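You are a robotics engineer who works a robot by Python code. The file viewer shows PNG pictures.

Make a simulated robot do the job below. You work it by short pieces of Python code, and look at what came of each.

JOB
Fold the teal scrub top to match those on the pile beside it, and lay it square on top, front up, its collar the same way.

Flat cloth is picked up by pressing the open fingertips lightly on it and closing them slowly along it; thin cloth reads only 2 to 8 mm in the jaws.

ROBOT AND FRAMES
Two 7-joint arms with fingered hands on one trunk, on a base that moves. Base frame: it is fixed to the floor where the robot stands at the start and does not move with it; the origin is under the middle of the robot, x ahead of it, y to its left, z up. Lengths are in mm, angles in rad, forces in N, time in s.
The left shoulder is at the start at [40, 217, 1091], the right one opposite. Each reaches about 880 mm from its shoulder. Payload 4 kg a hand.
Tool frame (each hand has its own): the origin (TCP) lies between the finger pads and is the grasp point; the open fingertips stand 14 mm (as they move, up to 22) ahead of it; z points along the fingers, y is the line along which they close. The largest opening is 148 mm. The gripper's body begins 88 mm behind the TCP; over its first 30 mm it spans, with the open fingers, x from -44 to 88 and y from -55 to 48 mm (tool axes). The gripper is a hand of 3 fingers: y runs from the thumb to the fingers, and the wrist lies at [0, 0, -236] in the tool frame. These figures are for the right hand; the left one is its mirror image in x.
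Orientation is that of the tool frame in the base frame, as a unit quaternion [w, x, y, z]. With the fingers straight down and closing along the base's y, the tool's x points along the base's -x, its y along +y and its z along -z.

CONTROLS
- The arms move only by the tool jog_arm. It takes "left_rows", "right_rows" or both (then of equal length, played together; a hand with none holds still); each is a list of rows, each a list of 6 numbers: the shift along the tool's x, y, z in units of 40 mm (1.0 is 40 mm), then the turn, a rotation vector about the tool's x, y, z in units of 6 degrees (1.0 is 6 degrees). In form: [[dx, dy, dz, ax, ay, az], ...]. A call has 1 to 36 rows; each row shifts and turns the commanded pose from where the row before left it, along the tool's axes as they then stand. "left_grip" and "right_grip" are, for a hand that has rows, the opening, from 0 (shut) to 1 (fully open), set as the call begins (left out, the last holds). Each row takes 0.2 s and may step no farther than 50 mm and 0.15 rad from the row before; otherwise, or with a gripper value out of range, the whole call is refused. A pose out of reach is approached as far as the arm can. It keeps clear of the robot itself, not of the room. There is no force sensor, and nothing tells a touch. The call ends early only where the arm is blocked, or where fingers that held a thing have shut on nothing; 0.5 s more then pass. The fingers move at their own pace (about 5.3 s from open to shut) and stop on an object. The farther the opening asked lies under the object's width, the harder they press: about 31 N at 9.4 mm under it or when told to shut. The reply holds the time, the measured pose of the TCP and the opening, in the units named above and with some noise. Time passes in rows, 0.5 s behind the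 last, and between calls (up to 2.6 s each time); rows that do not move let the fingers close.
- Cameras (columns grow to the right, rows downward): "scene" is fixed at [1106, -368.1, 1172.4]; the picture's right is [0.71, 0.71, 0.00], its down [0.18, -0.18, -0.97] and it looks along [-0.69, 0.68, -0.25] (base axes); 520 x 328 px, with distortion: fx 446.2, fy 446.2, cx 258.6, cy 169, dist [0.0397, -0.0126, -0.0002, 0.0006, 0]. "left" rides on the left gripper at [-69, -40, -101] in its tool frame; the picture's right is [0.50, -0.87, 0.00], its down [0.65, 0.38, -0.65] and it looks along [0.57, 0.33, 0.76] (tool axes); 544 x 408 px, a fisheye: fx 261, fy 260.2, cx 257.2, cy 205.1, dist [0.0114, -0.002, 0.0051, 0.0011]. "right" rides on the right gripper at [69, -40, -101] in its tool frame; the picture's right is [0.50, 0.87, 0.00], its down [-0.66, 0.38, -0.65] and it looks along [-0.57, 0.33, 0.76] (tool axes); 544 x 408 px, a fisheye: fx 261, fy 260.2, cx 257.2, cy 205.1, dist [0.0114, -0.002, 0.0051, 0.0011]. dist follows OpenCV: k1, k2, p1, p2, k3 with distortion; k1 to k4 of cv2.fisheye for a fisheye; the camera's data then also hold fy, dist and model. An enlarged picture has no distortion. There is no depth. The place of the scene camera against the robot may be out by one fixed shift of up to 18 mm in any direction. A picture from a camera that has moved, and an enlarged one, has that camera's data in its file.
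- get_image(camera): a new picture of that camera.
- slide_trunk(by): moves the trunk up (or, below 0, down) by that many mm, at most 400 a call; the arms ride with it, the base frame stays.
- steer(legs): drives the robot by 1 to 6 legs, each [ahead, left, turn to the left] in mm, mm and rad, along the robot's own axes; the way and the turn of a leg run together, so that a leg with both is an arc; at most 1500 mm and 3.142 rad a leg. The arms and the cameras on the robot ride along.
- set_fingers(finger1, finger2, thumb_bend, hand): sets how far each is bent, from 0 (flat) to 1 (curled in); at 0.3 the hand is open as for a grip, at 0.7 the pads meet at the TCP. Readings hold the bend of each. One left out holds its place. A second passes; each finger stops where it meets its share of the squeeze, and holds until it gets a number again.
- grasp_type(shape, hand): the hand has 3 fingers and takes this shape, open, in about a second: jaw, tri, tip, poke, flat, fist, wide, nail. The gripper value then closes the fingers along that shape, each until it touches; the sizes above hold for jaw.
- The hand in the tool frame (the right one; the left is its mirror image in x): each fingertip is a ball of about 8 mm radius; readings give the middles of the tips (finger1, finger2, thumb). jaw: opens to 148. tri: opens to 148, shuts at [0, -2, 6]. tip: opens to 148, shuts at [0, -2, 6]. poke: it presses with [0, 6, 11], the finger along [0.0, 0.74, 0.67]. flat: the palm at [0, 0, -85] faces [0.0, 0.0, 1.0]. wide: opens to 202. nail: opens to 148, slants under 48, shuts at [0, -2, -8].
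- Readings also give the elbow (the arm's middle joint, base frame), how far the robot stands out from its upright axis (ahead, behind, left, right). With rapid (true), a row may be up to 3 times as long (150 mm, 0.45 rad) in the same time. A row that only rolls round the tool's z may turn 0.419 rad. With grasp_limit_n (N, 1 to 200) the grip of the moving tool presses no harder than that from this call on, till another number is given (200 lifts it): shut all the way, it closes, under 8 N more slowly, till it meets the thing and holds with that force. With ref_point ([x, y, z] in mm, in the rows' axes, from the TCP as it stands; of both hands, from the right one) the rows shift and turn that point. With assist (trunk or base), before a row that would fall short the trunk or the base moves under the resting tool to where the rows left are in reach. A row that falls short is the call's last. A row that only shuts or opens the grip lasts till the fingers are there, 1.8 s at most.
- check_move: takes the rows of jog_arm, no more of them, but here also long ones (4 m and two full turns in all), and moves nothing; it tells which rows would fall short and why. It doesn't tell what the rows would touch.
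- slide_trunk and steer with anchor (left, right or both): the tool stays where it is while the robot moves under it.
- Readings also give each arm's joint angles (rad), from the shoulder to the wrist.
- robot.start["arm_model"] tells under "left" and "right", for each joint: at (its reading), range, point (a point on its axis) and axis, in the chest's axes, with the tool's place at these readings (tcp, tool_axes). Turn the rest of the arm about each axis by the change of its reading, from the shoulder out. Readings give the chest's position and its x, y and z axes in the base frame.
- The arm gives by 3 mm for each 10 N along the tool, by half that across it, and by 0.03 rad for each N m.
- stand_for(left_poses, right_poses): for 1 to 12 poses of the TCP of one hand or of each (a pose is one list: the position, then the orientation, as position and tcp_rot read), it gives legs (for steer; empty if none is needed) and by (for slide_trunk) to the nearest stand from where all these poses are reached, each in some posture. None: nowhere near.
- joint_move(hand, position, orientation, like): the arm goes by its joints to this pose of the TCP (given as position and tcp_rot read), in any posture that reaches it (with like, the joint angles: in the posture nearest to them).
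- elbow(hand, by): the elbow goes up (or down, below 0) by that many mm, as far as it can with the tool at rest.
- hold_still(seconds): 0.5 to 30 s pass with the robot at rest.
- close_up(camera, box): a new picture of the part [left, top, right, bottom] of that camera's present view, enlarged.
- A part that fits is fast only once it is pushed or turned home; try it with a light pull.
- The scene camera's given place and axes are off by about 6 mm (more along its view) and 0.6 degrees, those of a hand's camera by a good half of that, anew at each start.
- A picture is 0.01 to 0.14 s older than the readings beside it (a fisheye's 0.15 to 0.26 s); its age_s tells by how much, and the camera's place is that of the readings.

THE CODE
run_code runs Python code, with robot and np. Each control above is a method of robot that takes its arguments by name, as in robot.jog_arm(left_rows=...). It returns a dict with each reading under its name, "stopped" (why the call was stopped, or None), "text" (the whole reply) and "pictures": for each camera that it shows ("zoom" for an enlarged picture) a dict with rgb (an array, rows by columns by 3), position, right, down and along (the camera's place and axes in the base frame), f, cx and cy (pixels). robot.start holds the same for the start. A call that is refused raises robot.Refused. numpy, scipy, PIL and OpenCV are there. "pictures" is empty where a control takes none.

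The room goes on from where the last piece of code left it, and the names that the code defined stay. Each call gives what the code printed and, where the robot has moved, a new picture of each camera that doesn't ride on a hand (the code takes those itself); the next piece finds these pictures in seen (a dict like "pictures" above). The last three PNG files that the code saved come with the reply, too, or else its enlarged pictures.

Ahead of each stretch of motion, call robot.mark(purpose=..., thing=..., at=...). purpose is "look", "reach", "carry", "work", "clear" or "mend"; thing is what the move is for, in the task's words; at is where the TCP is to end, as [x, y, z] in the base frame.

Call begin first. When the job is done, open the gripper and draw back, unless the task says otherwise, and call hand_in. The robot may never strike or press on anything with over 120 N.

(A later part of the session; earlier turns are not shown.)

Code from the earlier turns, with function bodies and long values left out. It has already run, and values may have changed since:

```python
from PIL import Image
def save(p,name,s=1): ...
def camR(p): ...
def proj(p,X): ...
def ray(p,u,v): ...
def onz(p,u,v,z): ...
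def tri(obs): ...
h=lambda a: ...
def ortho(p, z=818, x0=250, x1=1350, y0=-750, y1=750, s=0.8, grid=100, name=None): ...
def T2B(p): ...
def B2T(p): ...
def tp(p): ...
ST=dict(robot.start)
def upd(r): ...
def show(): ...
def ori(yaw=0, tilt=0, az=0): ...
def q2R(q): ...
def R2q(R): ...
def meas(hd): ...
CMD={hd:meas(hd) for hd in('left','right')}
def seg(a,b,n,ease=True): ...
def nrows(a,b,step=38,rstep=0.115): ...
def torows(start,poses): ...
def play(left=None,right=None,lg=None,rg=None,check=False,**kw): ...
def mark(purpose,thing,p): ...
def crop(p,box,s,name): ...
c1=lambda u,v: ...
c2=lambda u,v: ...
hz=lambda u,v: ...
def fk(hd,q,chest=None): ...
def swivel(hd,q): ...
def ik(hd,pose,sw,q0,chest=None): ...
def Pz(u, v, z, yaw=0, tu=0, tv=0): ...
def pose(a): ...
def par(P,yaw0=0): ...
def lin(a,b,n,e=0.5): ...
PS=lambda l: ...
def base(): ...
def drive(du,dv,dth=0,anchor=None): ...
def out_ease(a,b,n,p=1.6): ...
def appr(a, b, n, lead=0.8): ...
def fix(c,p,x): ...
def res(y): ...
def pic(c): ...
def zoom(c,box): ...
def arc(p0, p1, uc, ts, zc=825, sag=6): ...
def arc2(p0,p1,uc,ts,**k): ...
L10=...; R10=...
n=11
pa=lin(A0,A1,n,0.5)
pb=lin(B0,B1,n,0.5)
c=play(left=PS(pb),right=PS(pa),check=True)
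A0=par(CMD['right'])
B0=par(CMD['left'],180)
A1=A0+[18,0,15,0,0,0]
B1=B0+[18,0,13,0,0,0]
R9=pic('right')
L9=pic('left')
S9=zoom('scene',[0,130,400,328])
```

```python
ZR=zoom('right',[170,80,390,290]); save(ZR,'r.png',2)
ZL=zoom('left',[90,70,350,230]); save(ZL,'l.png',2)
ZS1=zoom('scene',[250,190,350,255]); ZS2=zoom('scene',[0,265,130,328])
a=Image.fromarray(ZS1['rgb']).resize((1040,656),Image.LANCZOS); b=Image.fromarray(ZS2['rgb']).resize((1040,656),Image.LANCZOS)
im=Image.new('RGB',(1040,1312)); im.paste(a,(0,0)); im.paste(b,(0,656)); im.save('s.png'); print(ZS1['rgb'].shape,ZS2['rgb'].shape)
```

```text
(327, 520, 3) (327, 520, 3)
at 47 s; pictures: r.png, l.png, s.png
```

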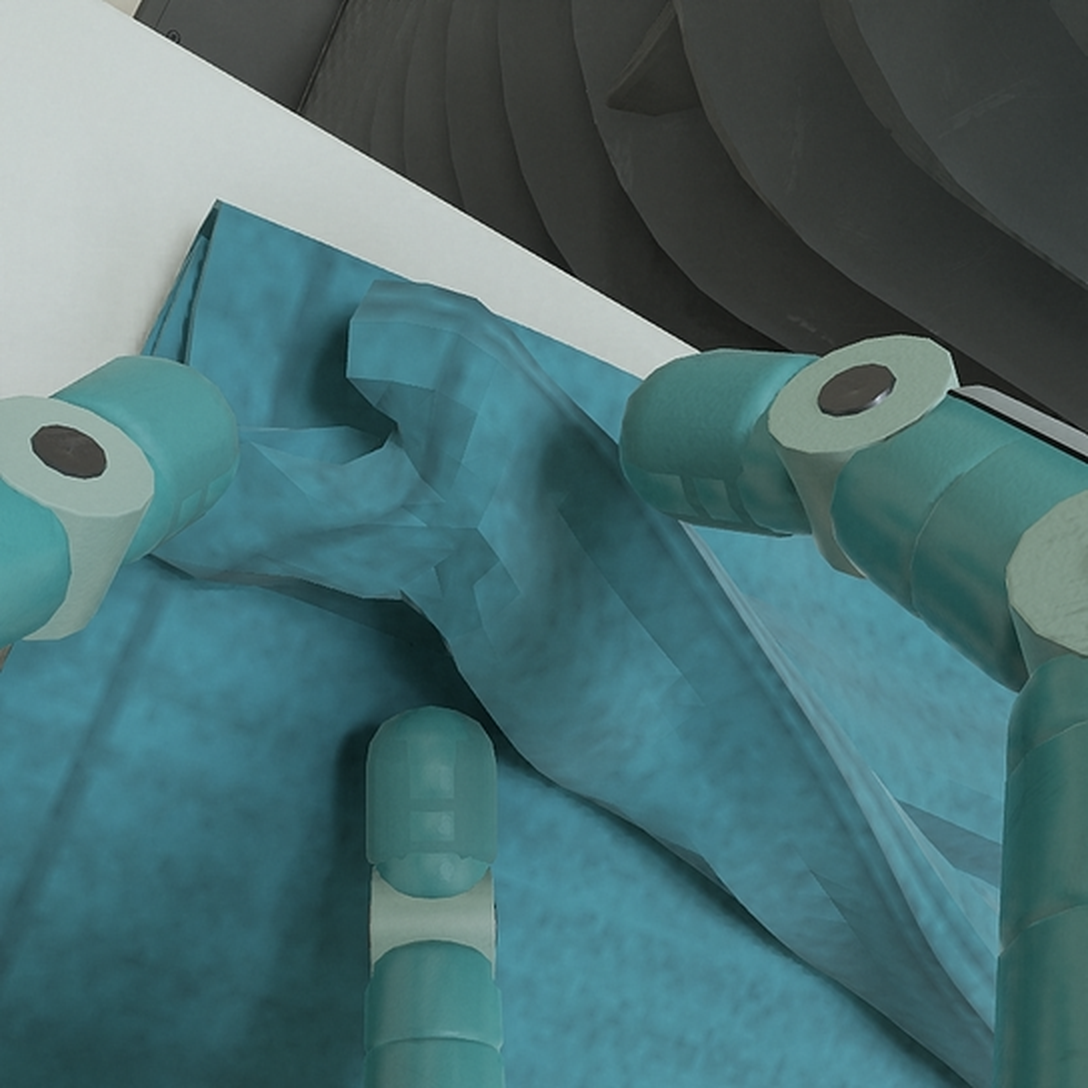

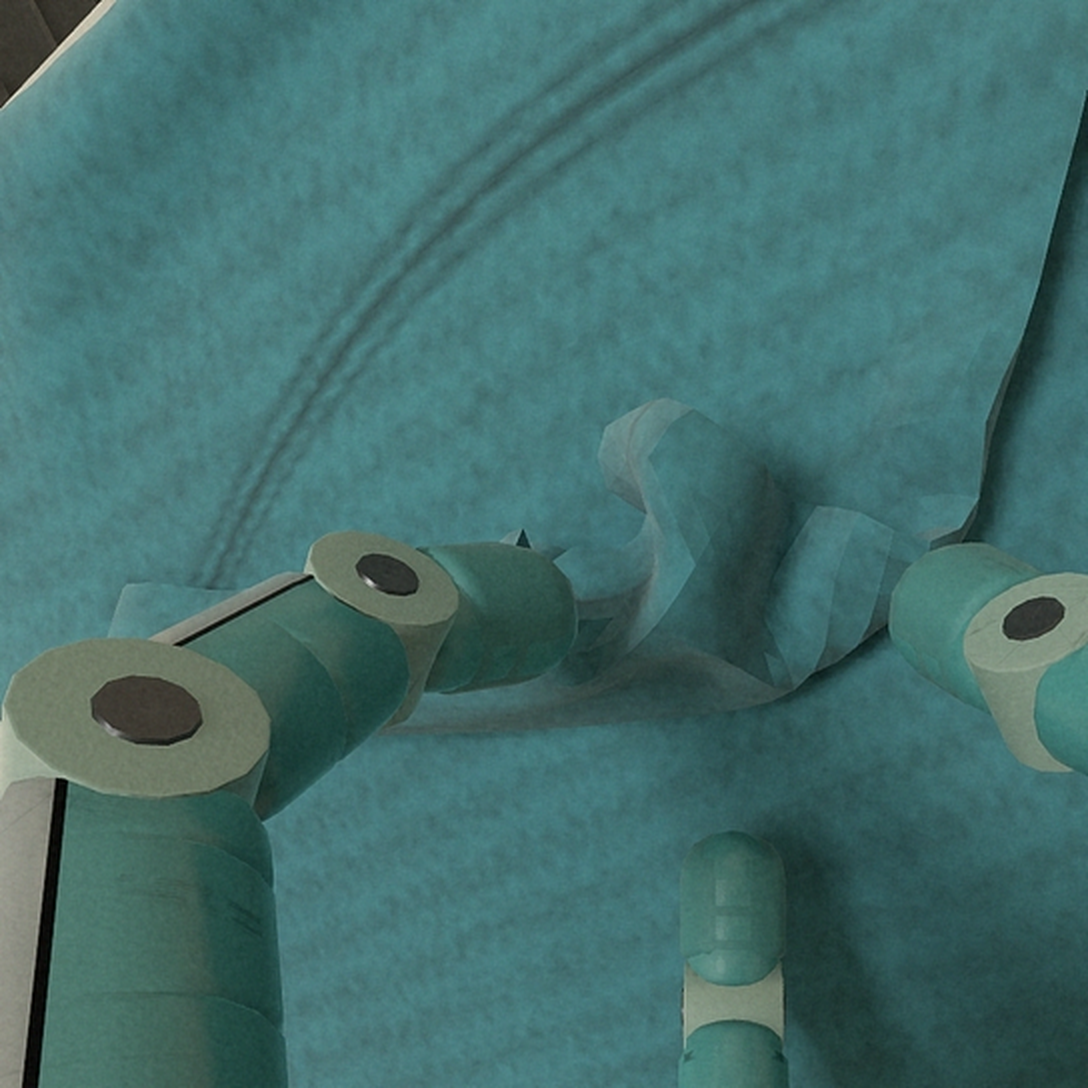

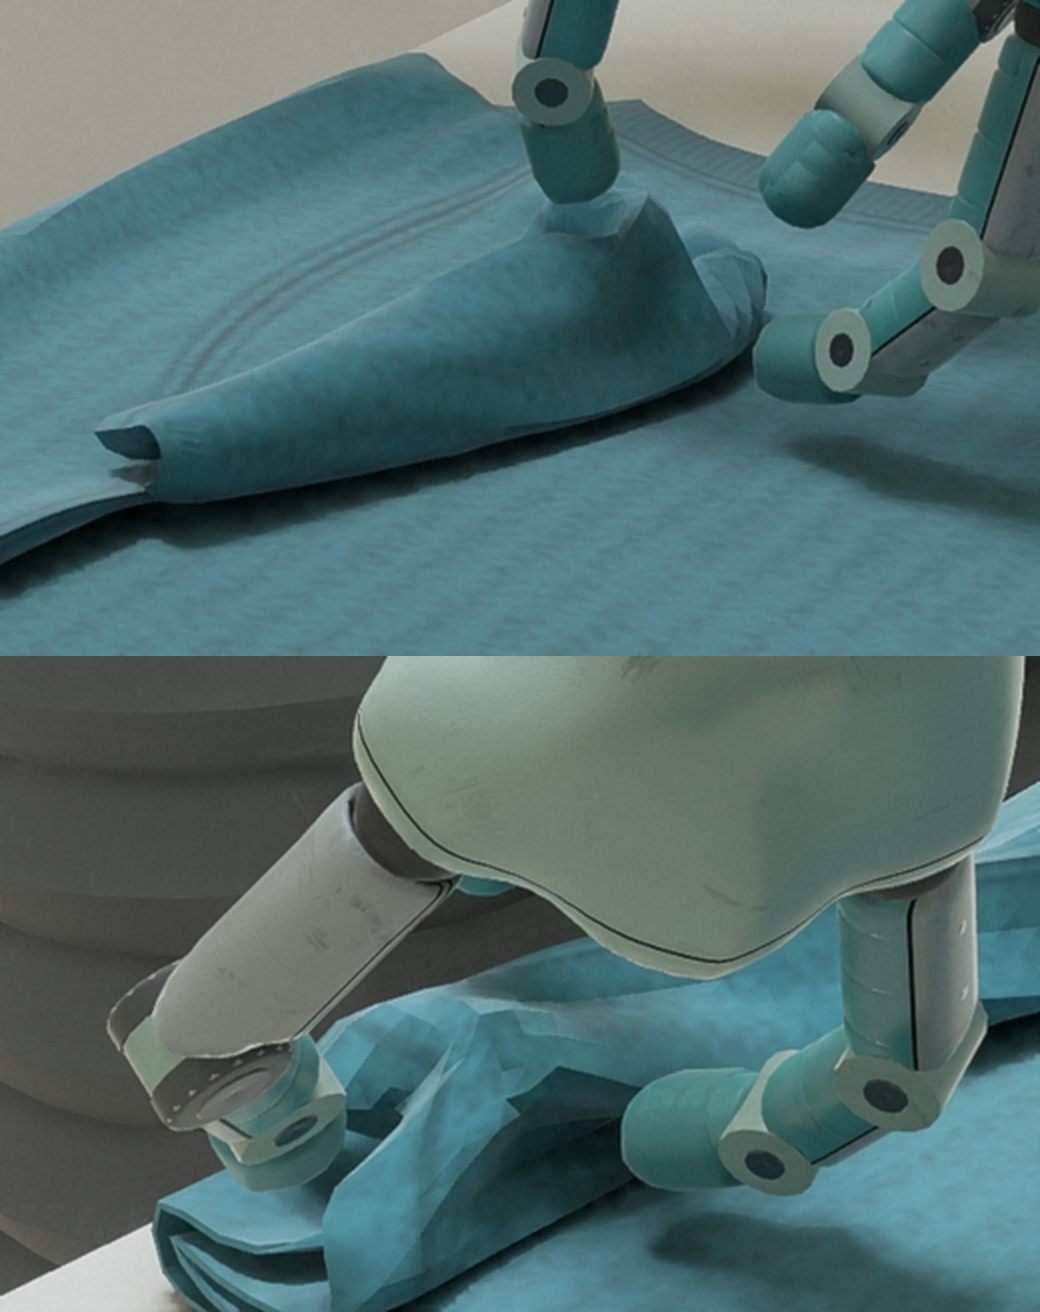

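```python
print('cuff low corner',tri([(ZL,*hz(125,585)),(ZS1,*hz(95,432))]))
print('cuff top corner',tri([(ZL,*hz(601,445)),(ZS1,*hz(548,205))]))
print('cuff ridge',tri([(ZL,*hz(655,520)),(ZS1,*hz(648,195))]))
print('cuff front',tri([(ZL,*hz(790,692)),(ZS1,*hz(735,350))]))
print('seam',tri([(ZL,*hz(450,200)),(ZS1,*hz(330,258))]))
print('hem fold end',tri([(ZR,*hz(218,201)),(ZS2,*hz(158,1205-656))]))
print('hem corner',tri([(ZR,*hz(350,320)),(ZS2,*hz(335,1050-656))]))
print('hem ridge',tri([(ZR,*hz(478,528)),(ZS2,*hz(478,1015-656))]))
for uv in [(680,520),(830,730),(960,950)]: print('side edge',[onz(ZR,*hz(*uv),z).round() for z in (845,860)])
for uv in [(520,760),(700,880),(950,1060)]: print('curl front',[onz(ZR,*hz(*uv),z).round() for z in (832,)])
```

```text
cuff low corner (array([562.0243873 , 118.05722365, 835.59451595]), [array([3.1, 1.7]), array([-2.3, -2.1])])
cuff top corner (array([597.42100397, 232.05836529, 855.83354113]), [array([5.7, 5. ]), array([-4.5, -2.2])])
cuff ridge (array([614.75359211, 237.38282601, 860.88222641]), [array([13.8, 12.1]), array([-11.4,  -4.4])])
cuff front (array([641.18129964, 235.75978817, 831.02231207]), [array([1.6, 1.3]), array([-1.8, -0.3])])
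seam (array([548.26038568, 222.26393881, 838.94431463]), [array([11.6, 11.6]), array([-8.1, -6.7])])
hem fold end (array([ 479.39918038, -302.71297204,  833.31209187]), [array([-2.3, -3.6]), array([ 3.7, -0.4])])
hem corner (array([ 493.47699613, -281.33239262,  854.79659433]), [array([4.2, 5.6]), array([-5.6,  1.3])])
hem ridge (array([ 508.94772722, -260.93870635,  858.1296568 ]), [array([-6.8, -6.3]), array([ 7. , -3.6])])
side edge [array([ 493., -225.,  845.]), array([ 498., -234.,  860.])]
side edge [array([ 512., -187.,  845.]), array([ 514., -199.,  860.])]
side edge [array([ 537., -146.,  845.]), array([ 536., -163.,  860.])]
curl front [array([ 535., -229.,  832.])]
curl front [array([ 542., -190.,  832.])]
curl front [array([ 556., -125.,  832.])]
at 47 s; pictures: none, as the robot has not moved
```

```python
mark('reach','curled corners of the near flap',[589,179,844])
A0=par(CMD['right']); B0=par(CMD['left'],180)
A1=Pz(501,-235,854,90,0,0); B1=Pz(588,179,844,73,0,0)
def hop(a,b,n,ztop,up=0.2,dn=0.25,lead=0.85,lag=0.0):
    out=[]
    for i in range(1,n+1):
        t=i/n; s=np.clip((t-lag)/(lead-lag),0,1); s=0.75*s+0.25*s*s*(3-2*s)
        x=a+(b-a)*s
        if t<up: x[2]=a[2]+(ztop-a[2])*np.sin(np.pi/2*t/up)
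        elif t>1-dn:
            w=(t-1+dn)/dn; x[2]=ztop+(b[2]-ztop)*w*w*(3-2*w)
        else: x[2]=ztop
        out.append(x)
    return out
n=21
pa=hop(A0,A1,n,900,lag=0.05); pb=hop(B0,B1,n,897,lag=0.05)
c=play(left=PS(pb),right=PS(pa),check=True)
if 'every row' in c['text']:
    r=play(left=PS(pb),right=PS(pa),lg=0.70,rg=0.60); show()
    R9=pic('right'); L9=pic('left'); save(R9,'r.png',2); save(L9,'l.png',2)
    S9=zoom('scene',[0,130,400,328]); save(S9,'s.png',2)
```

```text
every row is in reach
left fingertips at the last pose, as now bent (base frame): [[534.0, 310.0, 838.0], [527.0, 253.0, 838.0], [580.0, 275.0, 838.0]]
right fingertips at the last pose, as now bent (base frame): [[523.0, -176.0, 848.0], [513.0, -118.0, 848.0], [567.0, -138.0, 848.0]]
left err [-0.4  0.3  0.5] rot [-0.1  0.2 -0.1]
right err [ 0.3 -0.4  0.5] rot [ 0.   0.2 -0.2]
t 51.2 base uv [ 194. -105.] head 0.0 out [480.0, 280.0, 590.0, 460.0] chest z 1090.2 stopped None
left [587.6 179.3 844.5] w 100.5 elbow [ 434.  414. 1092.] q [1.585, 1.07, -1.618, 2.185, -2.178, 1.864, 0.223]
right [ 501.3 -235.4  854.5] w 89.0 elbow [ 549. -511. 1097.] q [1.593, 0.616, -1.592, 2.482, -2.171, 1.881, 1.269]
at 51 s; pictures: scene, r.png, l.png, s.png
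```

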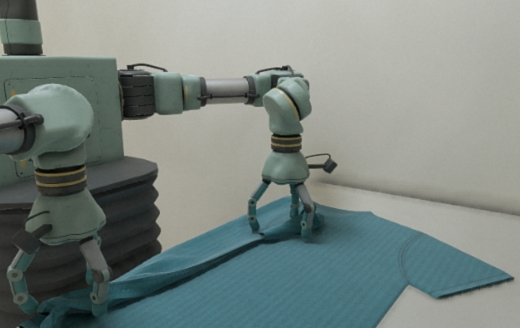

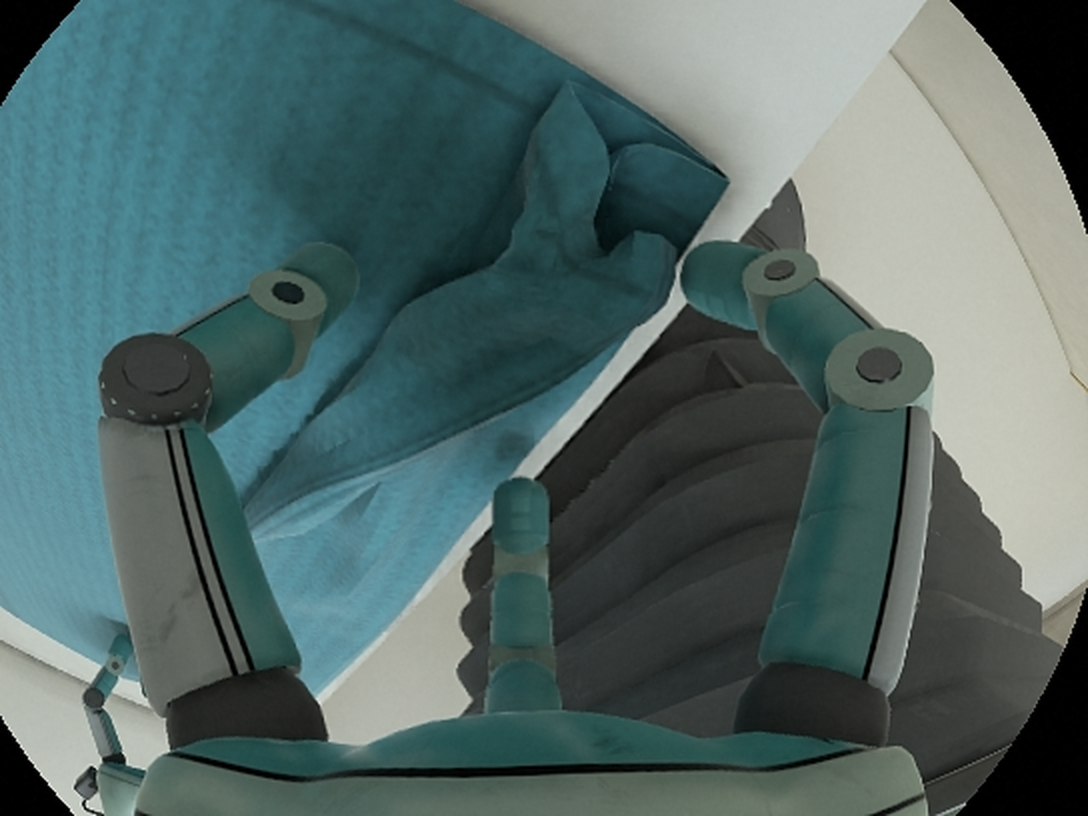

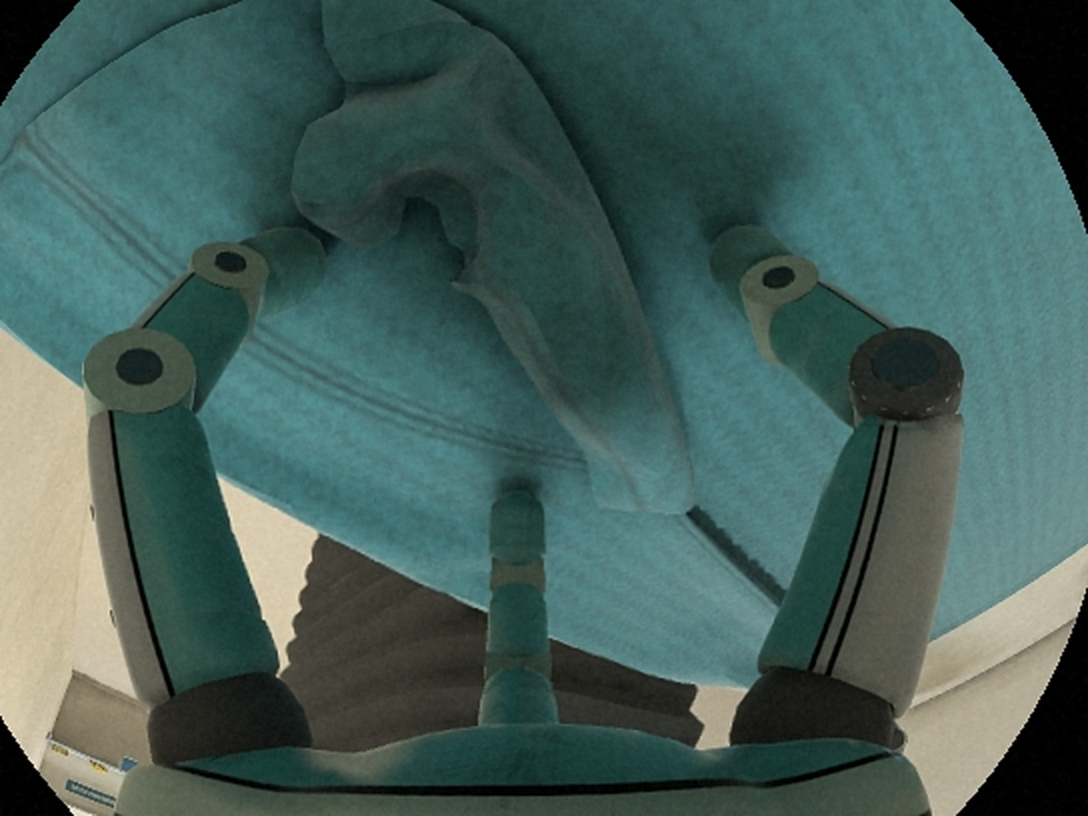

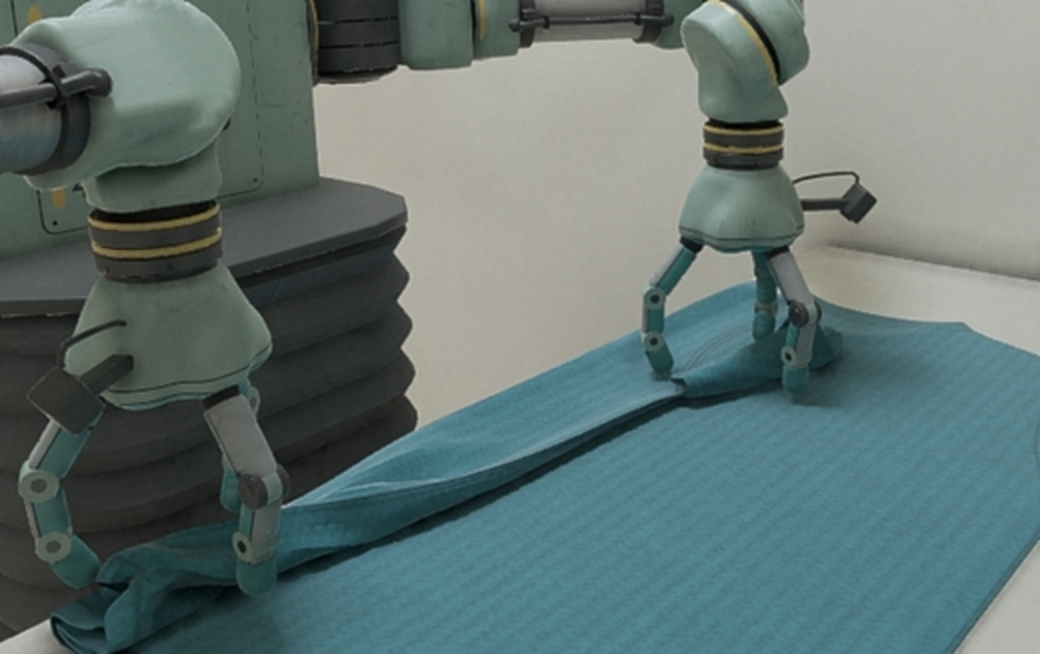

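```python
mark('work','scrub top: smooth the near flap flat',[728,150,843])
A0=par(CMD['right'],90); B0=par(CMD['left'],73)
A1=Pz(640,-245,843,90,0,0); B1=Pz(732,150,842.5,73,0,0)
n=13
pa=lin(A0,A1,n,0.2); pb=lin(B0,B1,n,0.2)
for x in pa: x[2]=np.interp(x[0],[501,540,585,640],[854,850,844,843])
r=play(left=PS(pb),right=PS(pa)); show()
R9=pic('right'); L9=pic('left'); save(R9,'r.png',2); save(L9,'l.png',2)
S9=zoom('scene',[0,130,400,328]); save(S9,'s.png',2)
```

```text
left err [-0.8 -0.4  0.8] rot [ 0.2 -0.  -0.1]
right err [-0.2 -0.3  0.3] rot [ 0.   0.2 -0.2]
t 54.5 base uv [ 194. -105.] head 0.0 out [620.0, 280.0, 520.0, 470.0] chest z 1090.2 stopped None
left [731.2 149.6 843.3] w 100.5 elbow [ 520.  337. 1096.] q [1.595, 0.752, -1.639, 1.604, -2.14, 1.838, -0.03]
right [ 639.8 -245.3  843.3] w 89.0 elbow [ 549. -511. 1104.] q [1.621, 0.616, -1.669, 1.983, -2.124, 1.798, 0.808]
at 54 s; pictures: scene, r.png, l.png, s.png
```

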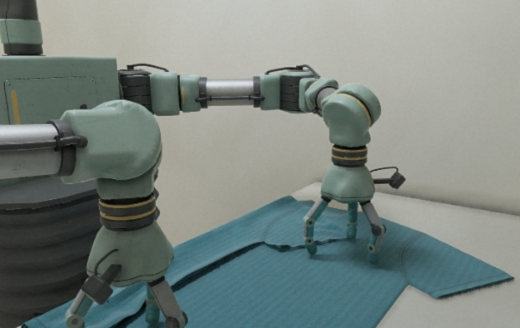

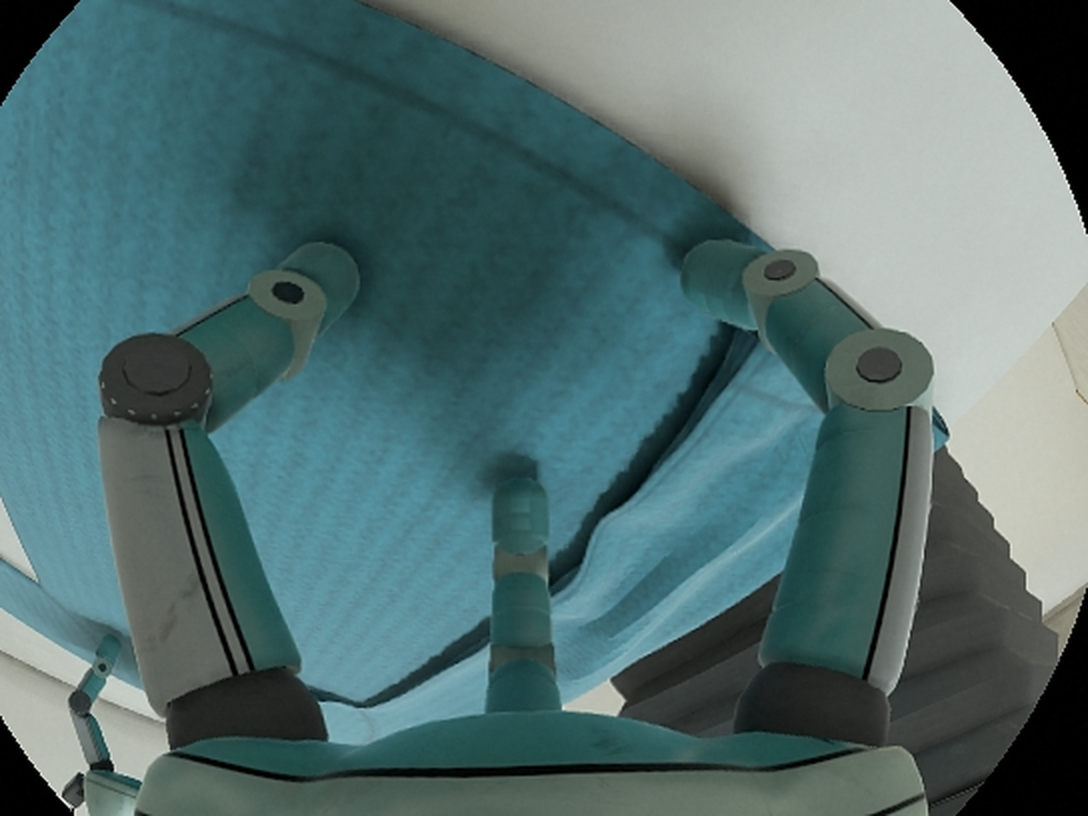

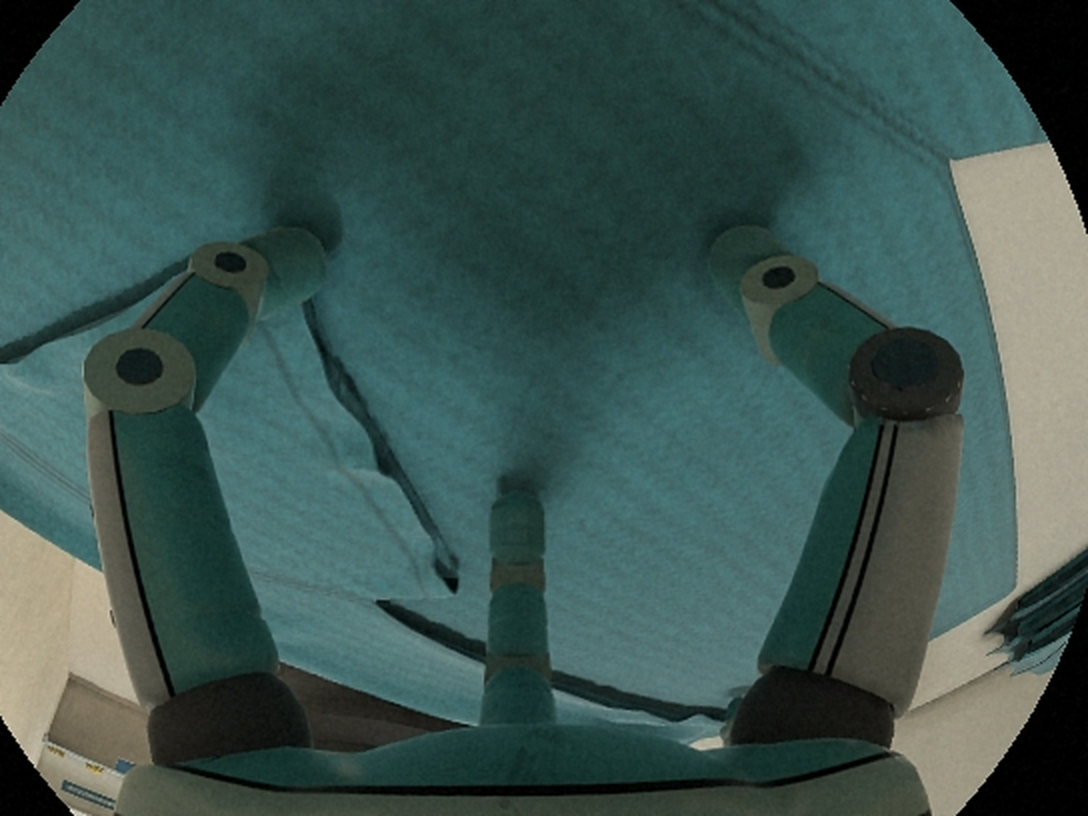

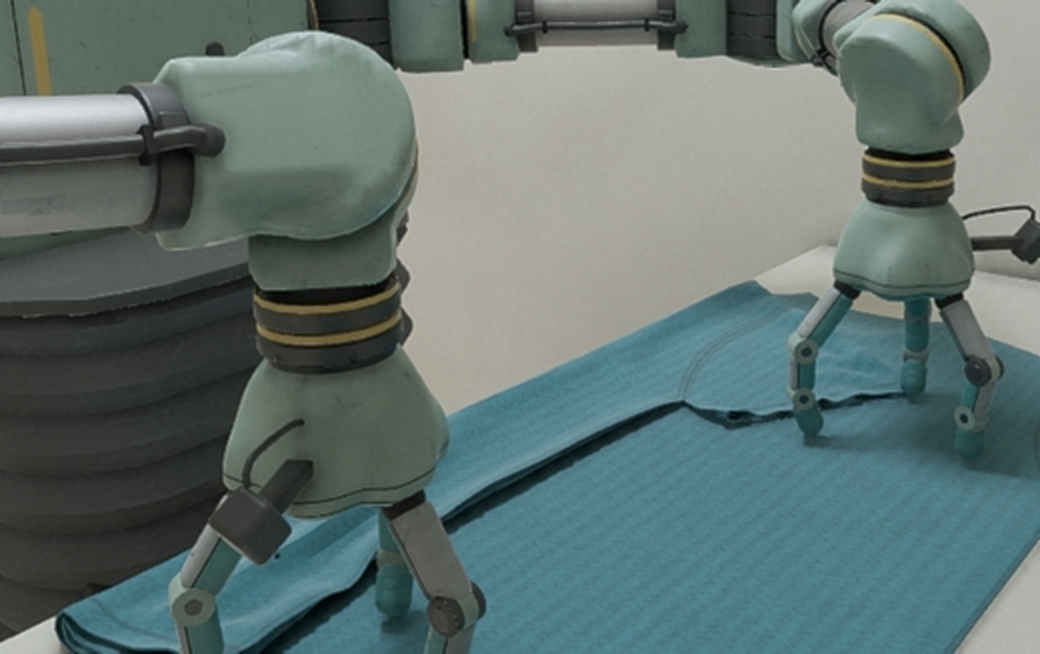

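```python
mark('reach','far cuff and far hem corner of the scrub top',[963,218,850])
A0=par(CMD['right'],90); B0=par(CMD['left'],73)
A1=Pz(819,-279,846,105,0,0); B1=Pz(963,218,852,102,29*np.cos(np.radians(12)),29*np.sin(np.radians(12)))
n=12
pa=hop(A0,A1,n,872,up=0.3,dn=0.35,lead=0.95); pb=hop(B0,B1,n,876,up=0.3,dn=0.35,lead=0.95)
c=play(left=PS(pb),right=PS(pa),check=True)
if 'every row' in c['text']:
    r=play(left=PS(pb),right=PS(pa),lg=0.26,rg=0.26); show(); print(ST['left_fingertips'],ST['right_fingertips'])
    R11=pic('right'); L11=pic('left'); save(R11,'r.png',2); save(L11,'l.png',2)
    S11=pic('scene'); ortho(S11,z=826,x0=420,x1=1020,y0=-380,y1=450,s=1.4,grid=50,name='o1.png')
```

```text
every row is in reach
left fingertips at the last pose, as now bent (base frame): [[869.0, 422.0, 833.0], [908.0, 326.0, 833.0], [961.0, 404.0, 877.0]]
right fingertips at the last pose, as now bent (base frame): [[851.0, -183.0, 841.0], [812.0, -102.0, 841.0], [903.0, -109.0, 841.0]]
left err [ 0.3 -0.2  0.6] rot [ 0.2 -0.  -0.1]
right err [ 0.7 -0.7  0.7] rot [0.1 0.1 0.2]
t 58.2 base uv [ 194. -105.] head 0.0 out [810.0, 280.0, 420.0, 400.0] chest z 1090.2 stopped None
left [963.3 217.8 852.6] w 37.2 elbow [ 571.  248. 1067.] q [1.491, 0.469, -1.463, 0.778, -2.318, 1.332, 0.197]
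right [ 819.7 -279.7  846.7] w 38.0 elbow [ 583. -436. 1114.] q [1.655, 0.389, -1.772, 1.101, -1.963, 1.745, -0.105]
[[-22.9, 13.6, 5.8], [24.0, 13.6, 6.3], [-0.3, -27.4, 5.2]] [[22.1, 12.6, 5.8], [-22.6, 13.0, 6.2], [-0.2, -26.4, 5.4]]
at 58 s; pictures: scene, r.png, l.png, o1.png
```

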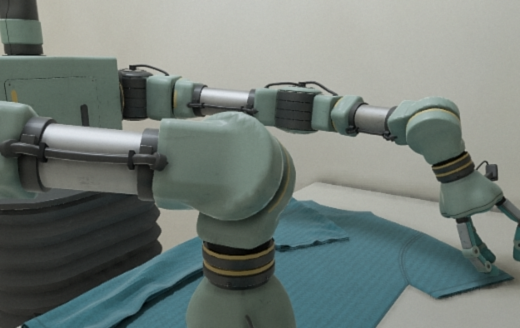

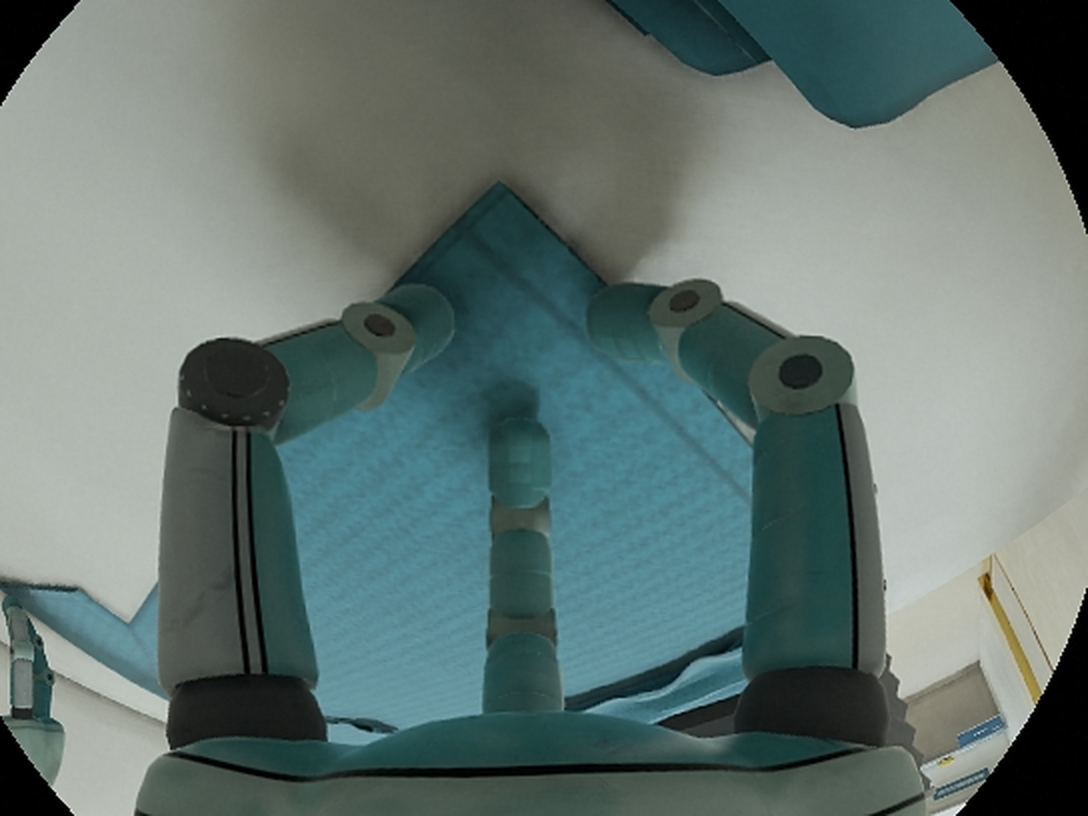

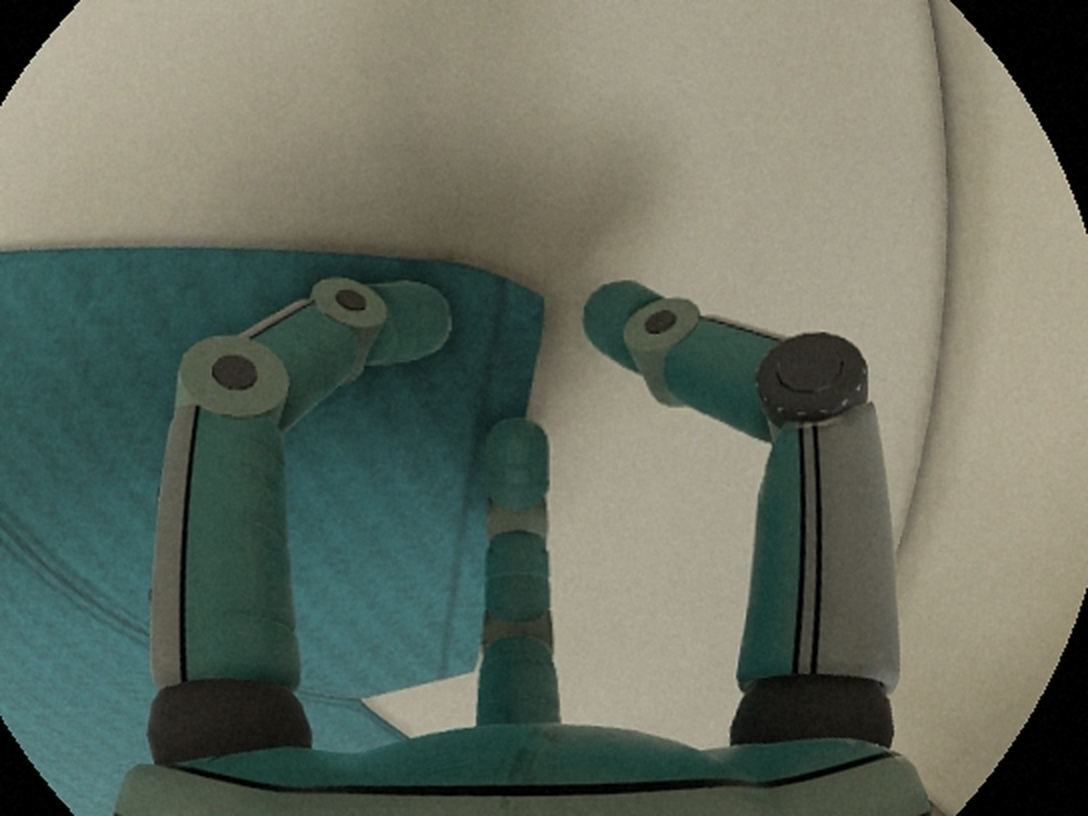

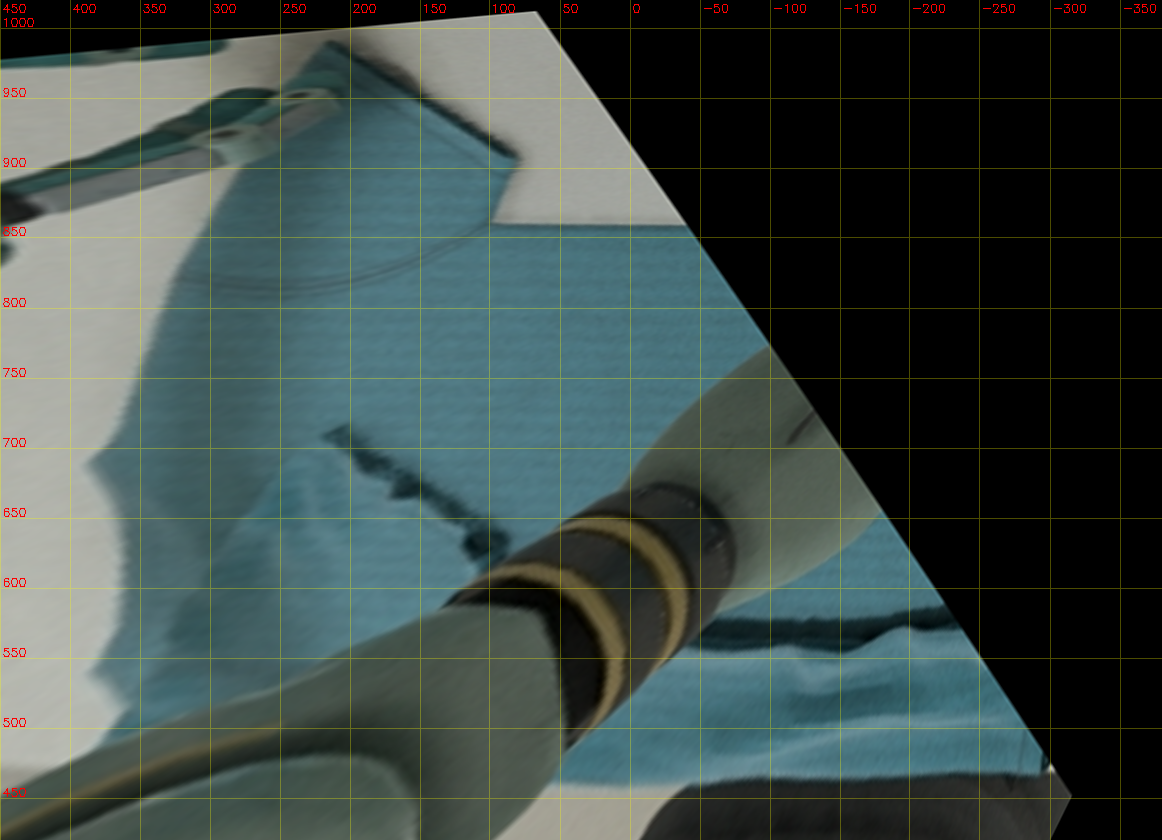

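```python
cA=onz(R11,*hz(499,181),822.5); cB=onz(L11,*hz(543,297),822.5); print(cA.round(1),cB.round(1),[onz(L11,*hz(*uv),822.5).round() for uv in [(450,262),(300,250),(527,415)]])
def tips(hd):
    p,R=meas(hd); return (np.array(ST[hd+'_fingertips'])@R.T+p).round(1)
print(tips('left'),tips('right'))
A0=par(CMD['right'],90); B0=par(CMD['left'],90)
A1=A0.copy(); A1[:3]=[cA[0]-30,cA[1]+30,833]
B1=B0.copy(); B1[:3]=[cB[0]-27,cB[1]-4,839]
print(A1,B1)
```

```text
[ 855.3 -306.2  822.5] [989.7 221.7 822.5] [array([968., 244., 822.]), array([934., 266., 822.]), array([971., 188., 822.])]
[[949.7 238.4 841. ]
 [959.6 192.5 840.4]
 [989.2 223.5 861.4]] [[ 813.3 -304.4  840.9]
 [ 801.2 -261.3  840.6]
 [ 845.1 -272.6  841.3]]
[ 825.30479672 -276.16463097  833.          105.            0.
    0.        ] [962.66139682 217.65534829 839.         102.          28.36628042
   6.02943903]
at 58 s; pictures: none, as the robot has not moved
```

```python
B1[:3]=[966,219,839]
r=play(left=PS(lin(B0,B1,4,0.3)),right=PS(lin(A0,A1,4,0.3)))
B2=B1+[-8,-1.7,-4.5,0,0,0]
r=play(left=PS(lin(B1,B2,7,0)+[B2]*2),right=PS([A1]*9),lg=0,rg=0); show(); print(tips('left'),tips('right'))
save(zoom('left',[150,80,370,280]),'l.png',1.5); save(zoom('right',[150,70,370,280]),'r.png',1.5); save(zoom('scene',[400,225,520,305]),'s.png',1.5)
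```

```text
left err [-1.  -0.2  3.5] rot [ 0.1  0.  -0.1]
right err [ 0.4 -0.7  3.7] rot [ 0.1 -0.1  0.1]
left err [-0.3  0.1  3.2] rot [ 0.2 -0.  -0.1]
right err [1.2 0.2 4.1] rot [ 0.2 -0.2  0.2]
t 62.2 base uv [ 194. -105.] head 0.0 out [800.0, 280.0, 430.0, 390.0] chest z 1090.3 stopped None
left [957.7 217.4 837.7] w 0.0 elbow [ 568.  253. 1058.] q [1.463, 0.487, -1.464, 0.819, -2.33, 1.311, 0.237]
right [ 826.5 -276.   837.1] w 0.0 elbow [ 586. -425. 1107.] q [1.632, 0.361, -1.772, 1.044, -1.962, 1.728, -0.124]
[[958.5 222.7 831.6]
 [959.3 208.3 829.5]
 [966.8 218.6 835.1]] [[ 822.7 -284.8  831.5]
 [ 818.6 -268.9  830.4]
 [ 832.8 -274.   830. ]]
at 63 s; pictures: scene, l.png, r.png, s.png
```

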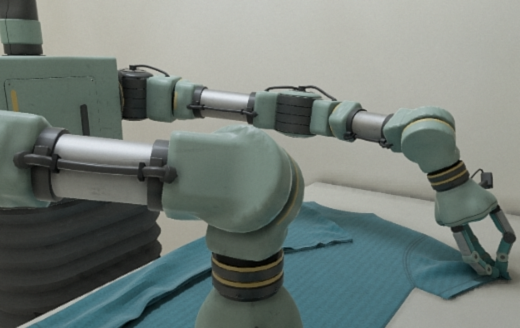

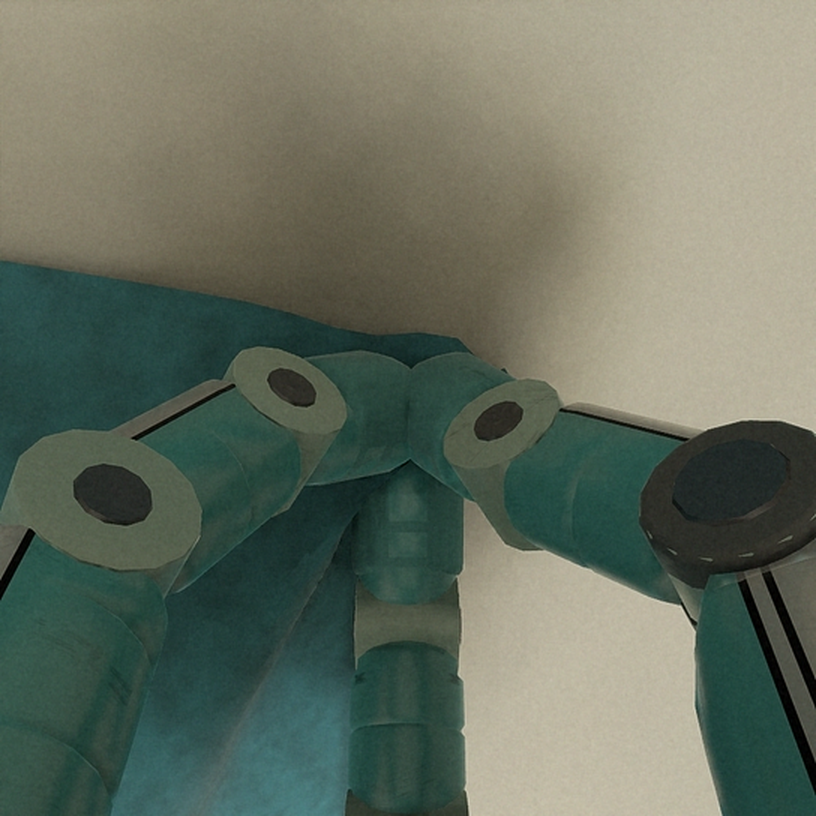

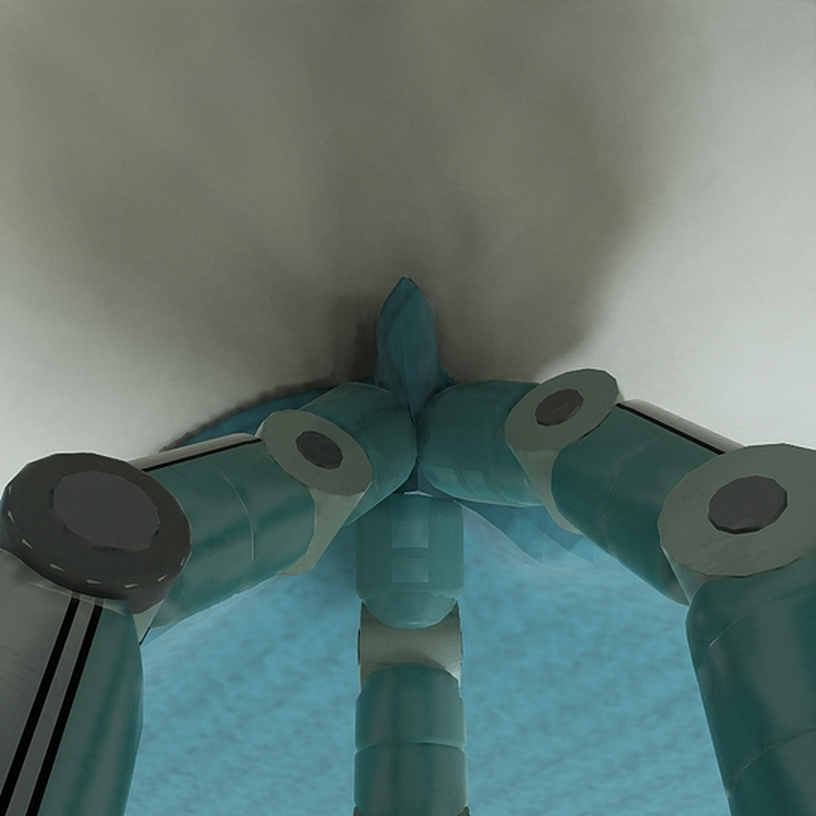

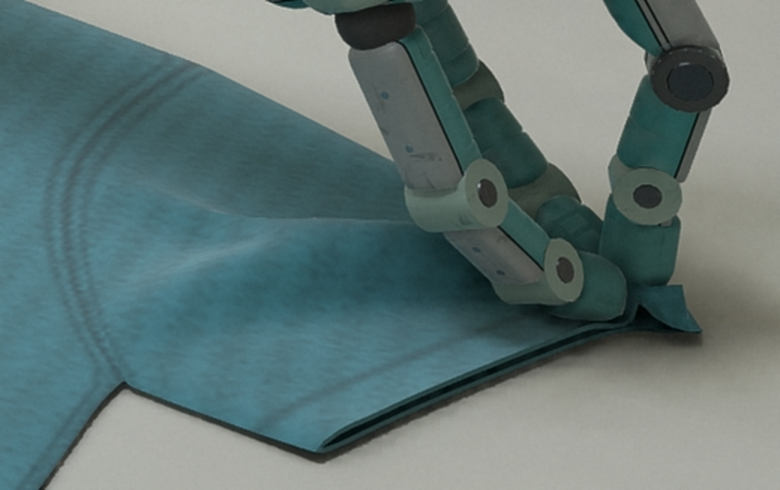

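```python
mark('work','scrub top: fold the far side in',[582,218,855])
A0=par(CMD['right'],90); B0=par(CMD['left'],90)
A1=Pz(815,-276,850,105,3,0); B1=B0.copy(); B1[:3]=[930,218,874]
pa=lin(A0,A1,4,0.2); pb=lin(B0,B1,4,0.2)
pa[0][:2]=A0[:2]; pb[0][:2]=B0[:2]-[2,0]
r=play(left=PS(pb),right=PS(pa)); show()
save(pic('left'),'l.png',1.5); save(pic('right'),'r.png',1.5); save(zoom('scene',[380,205,520,305]),'s.png',1.5)
```

```text
left err [-0.1 -0.1  0.9] rot [ 0.2 -0.  -0.1]
right err [ 0.4 -0.5  0.7] rot [-0.   0.1  0.1]
t 65.6 base uv [ 194. -105.] head 0.0 out [770.0, 280.0, 470.0, 410.0] chest z 1090.2 stopped None
left [929.9 217.9 874.9] w 0.0 elbow [ 550.  291. 1080.] q [1.529, 0.604, -1.497, 1.073, -2.37, 1.428, 0.325]
right [ 815.4 -276.5  850.7] w 0.0 elbow [ 578. -448. 1117.] q [1.662, 0.426, -1.759, 1.21, -1.998, 1.705, -0.007]
at 66 s; pictures: scene, l.png, r.png, s.png
```

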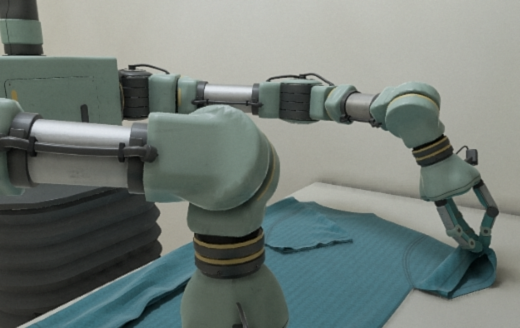

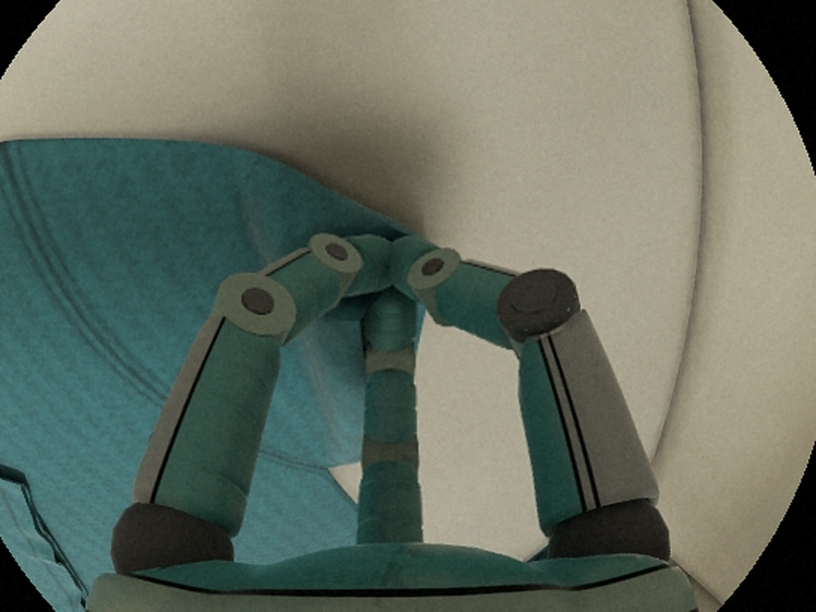

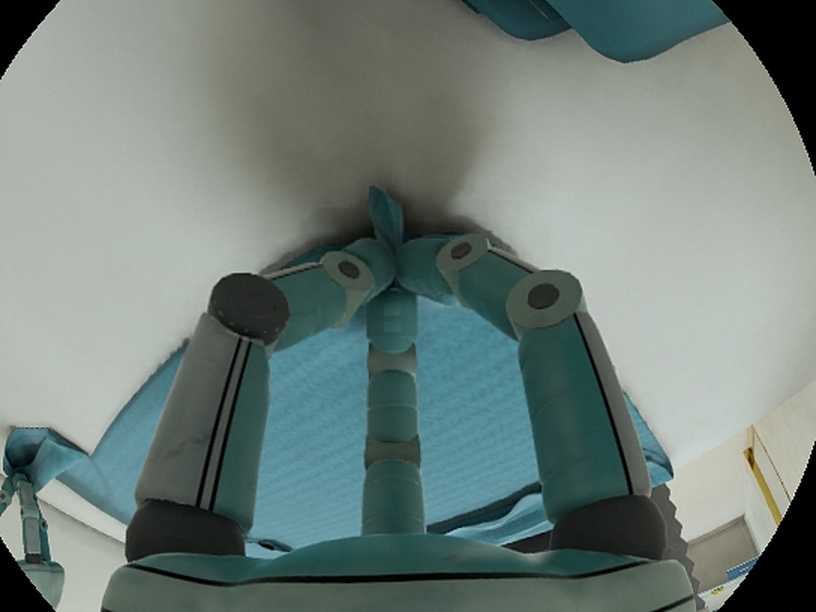

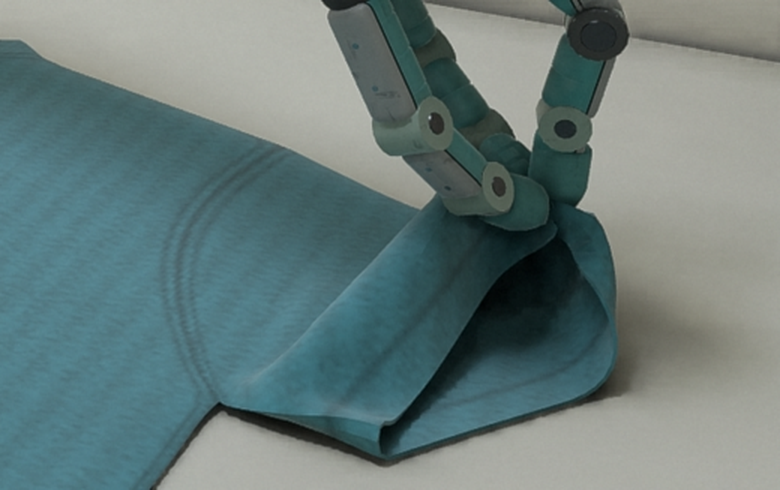

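```python
A0=par(CMD['right'],90); B0=par(CMD['left'],90)
Aa=Pz(757,-277,892,105,15,0); Ba=Pz(770,218,1024,98,26,3)
n=11
pa=lin(A0,Aa,n,0.5); pb=lin(B0,Ba,n,0.5)
for x in pb:
    t=(x[0]-B0[0])/(Ba[0]-B0[0]); x[2]+=20*np.sin(np.pi*t)
for x in pa:
    t=(x[0]-A0[0])/(Aa[0]-A0[0]); x[2]+=8*np.sin(np.pi*t)
r=play(left=PS(pb),right=PS(pa)); show()
L12=pic('left'); R12=pic('right'); save(L12,'l.png',2); save(R12,'r.png',2); save(zoom('scene',[230,110,520,328]),'s.png',2)
```

```text
left err [-0.6 -0.7  1. ] rot [-0.1  0.1  0.3]
right err [ 0.7 -0.2  0.4] rot [0.2 0.3 0.1]
t 71.9 base uv [ 194. -105.] head 0.0 out [610.0, 280.0, 560.0, 480.0] chest z 1090.2 stopped None
left [ 769.4  217.3 1025. ] w 0.0 elbow [ 462.  385. 1165.] q [1.878, 0.937, -1.529, 1.752, -2.307, 1.876, 0.351]
right [ 757.7 -277.2  892.4] w 0.0 elbow [ 543. -514. 1140.] q [1.74, 0.627, -1.719, 1.756, -2.182, 1.656, 0.386]
at 73 s; pictures: scene, l.png, r.png, s.png
```

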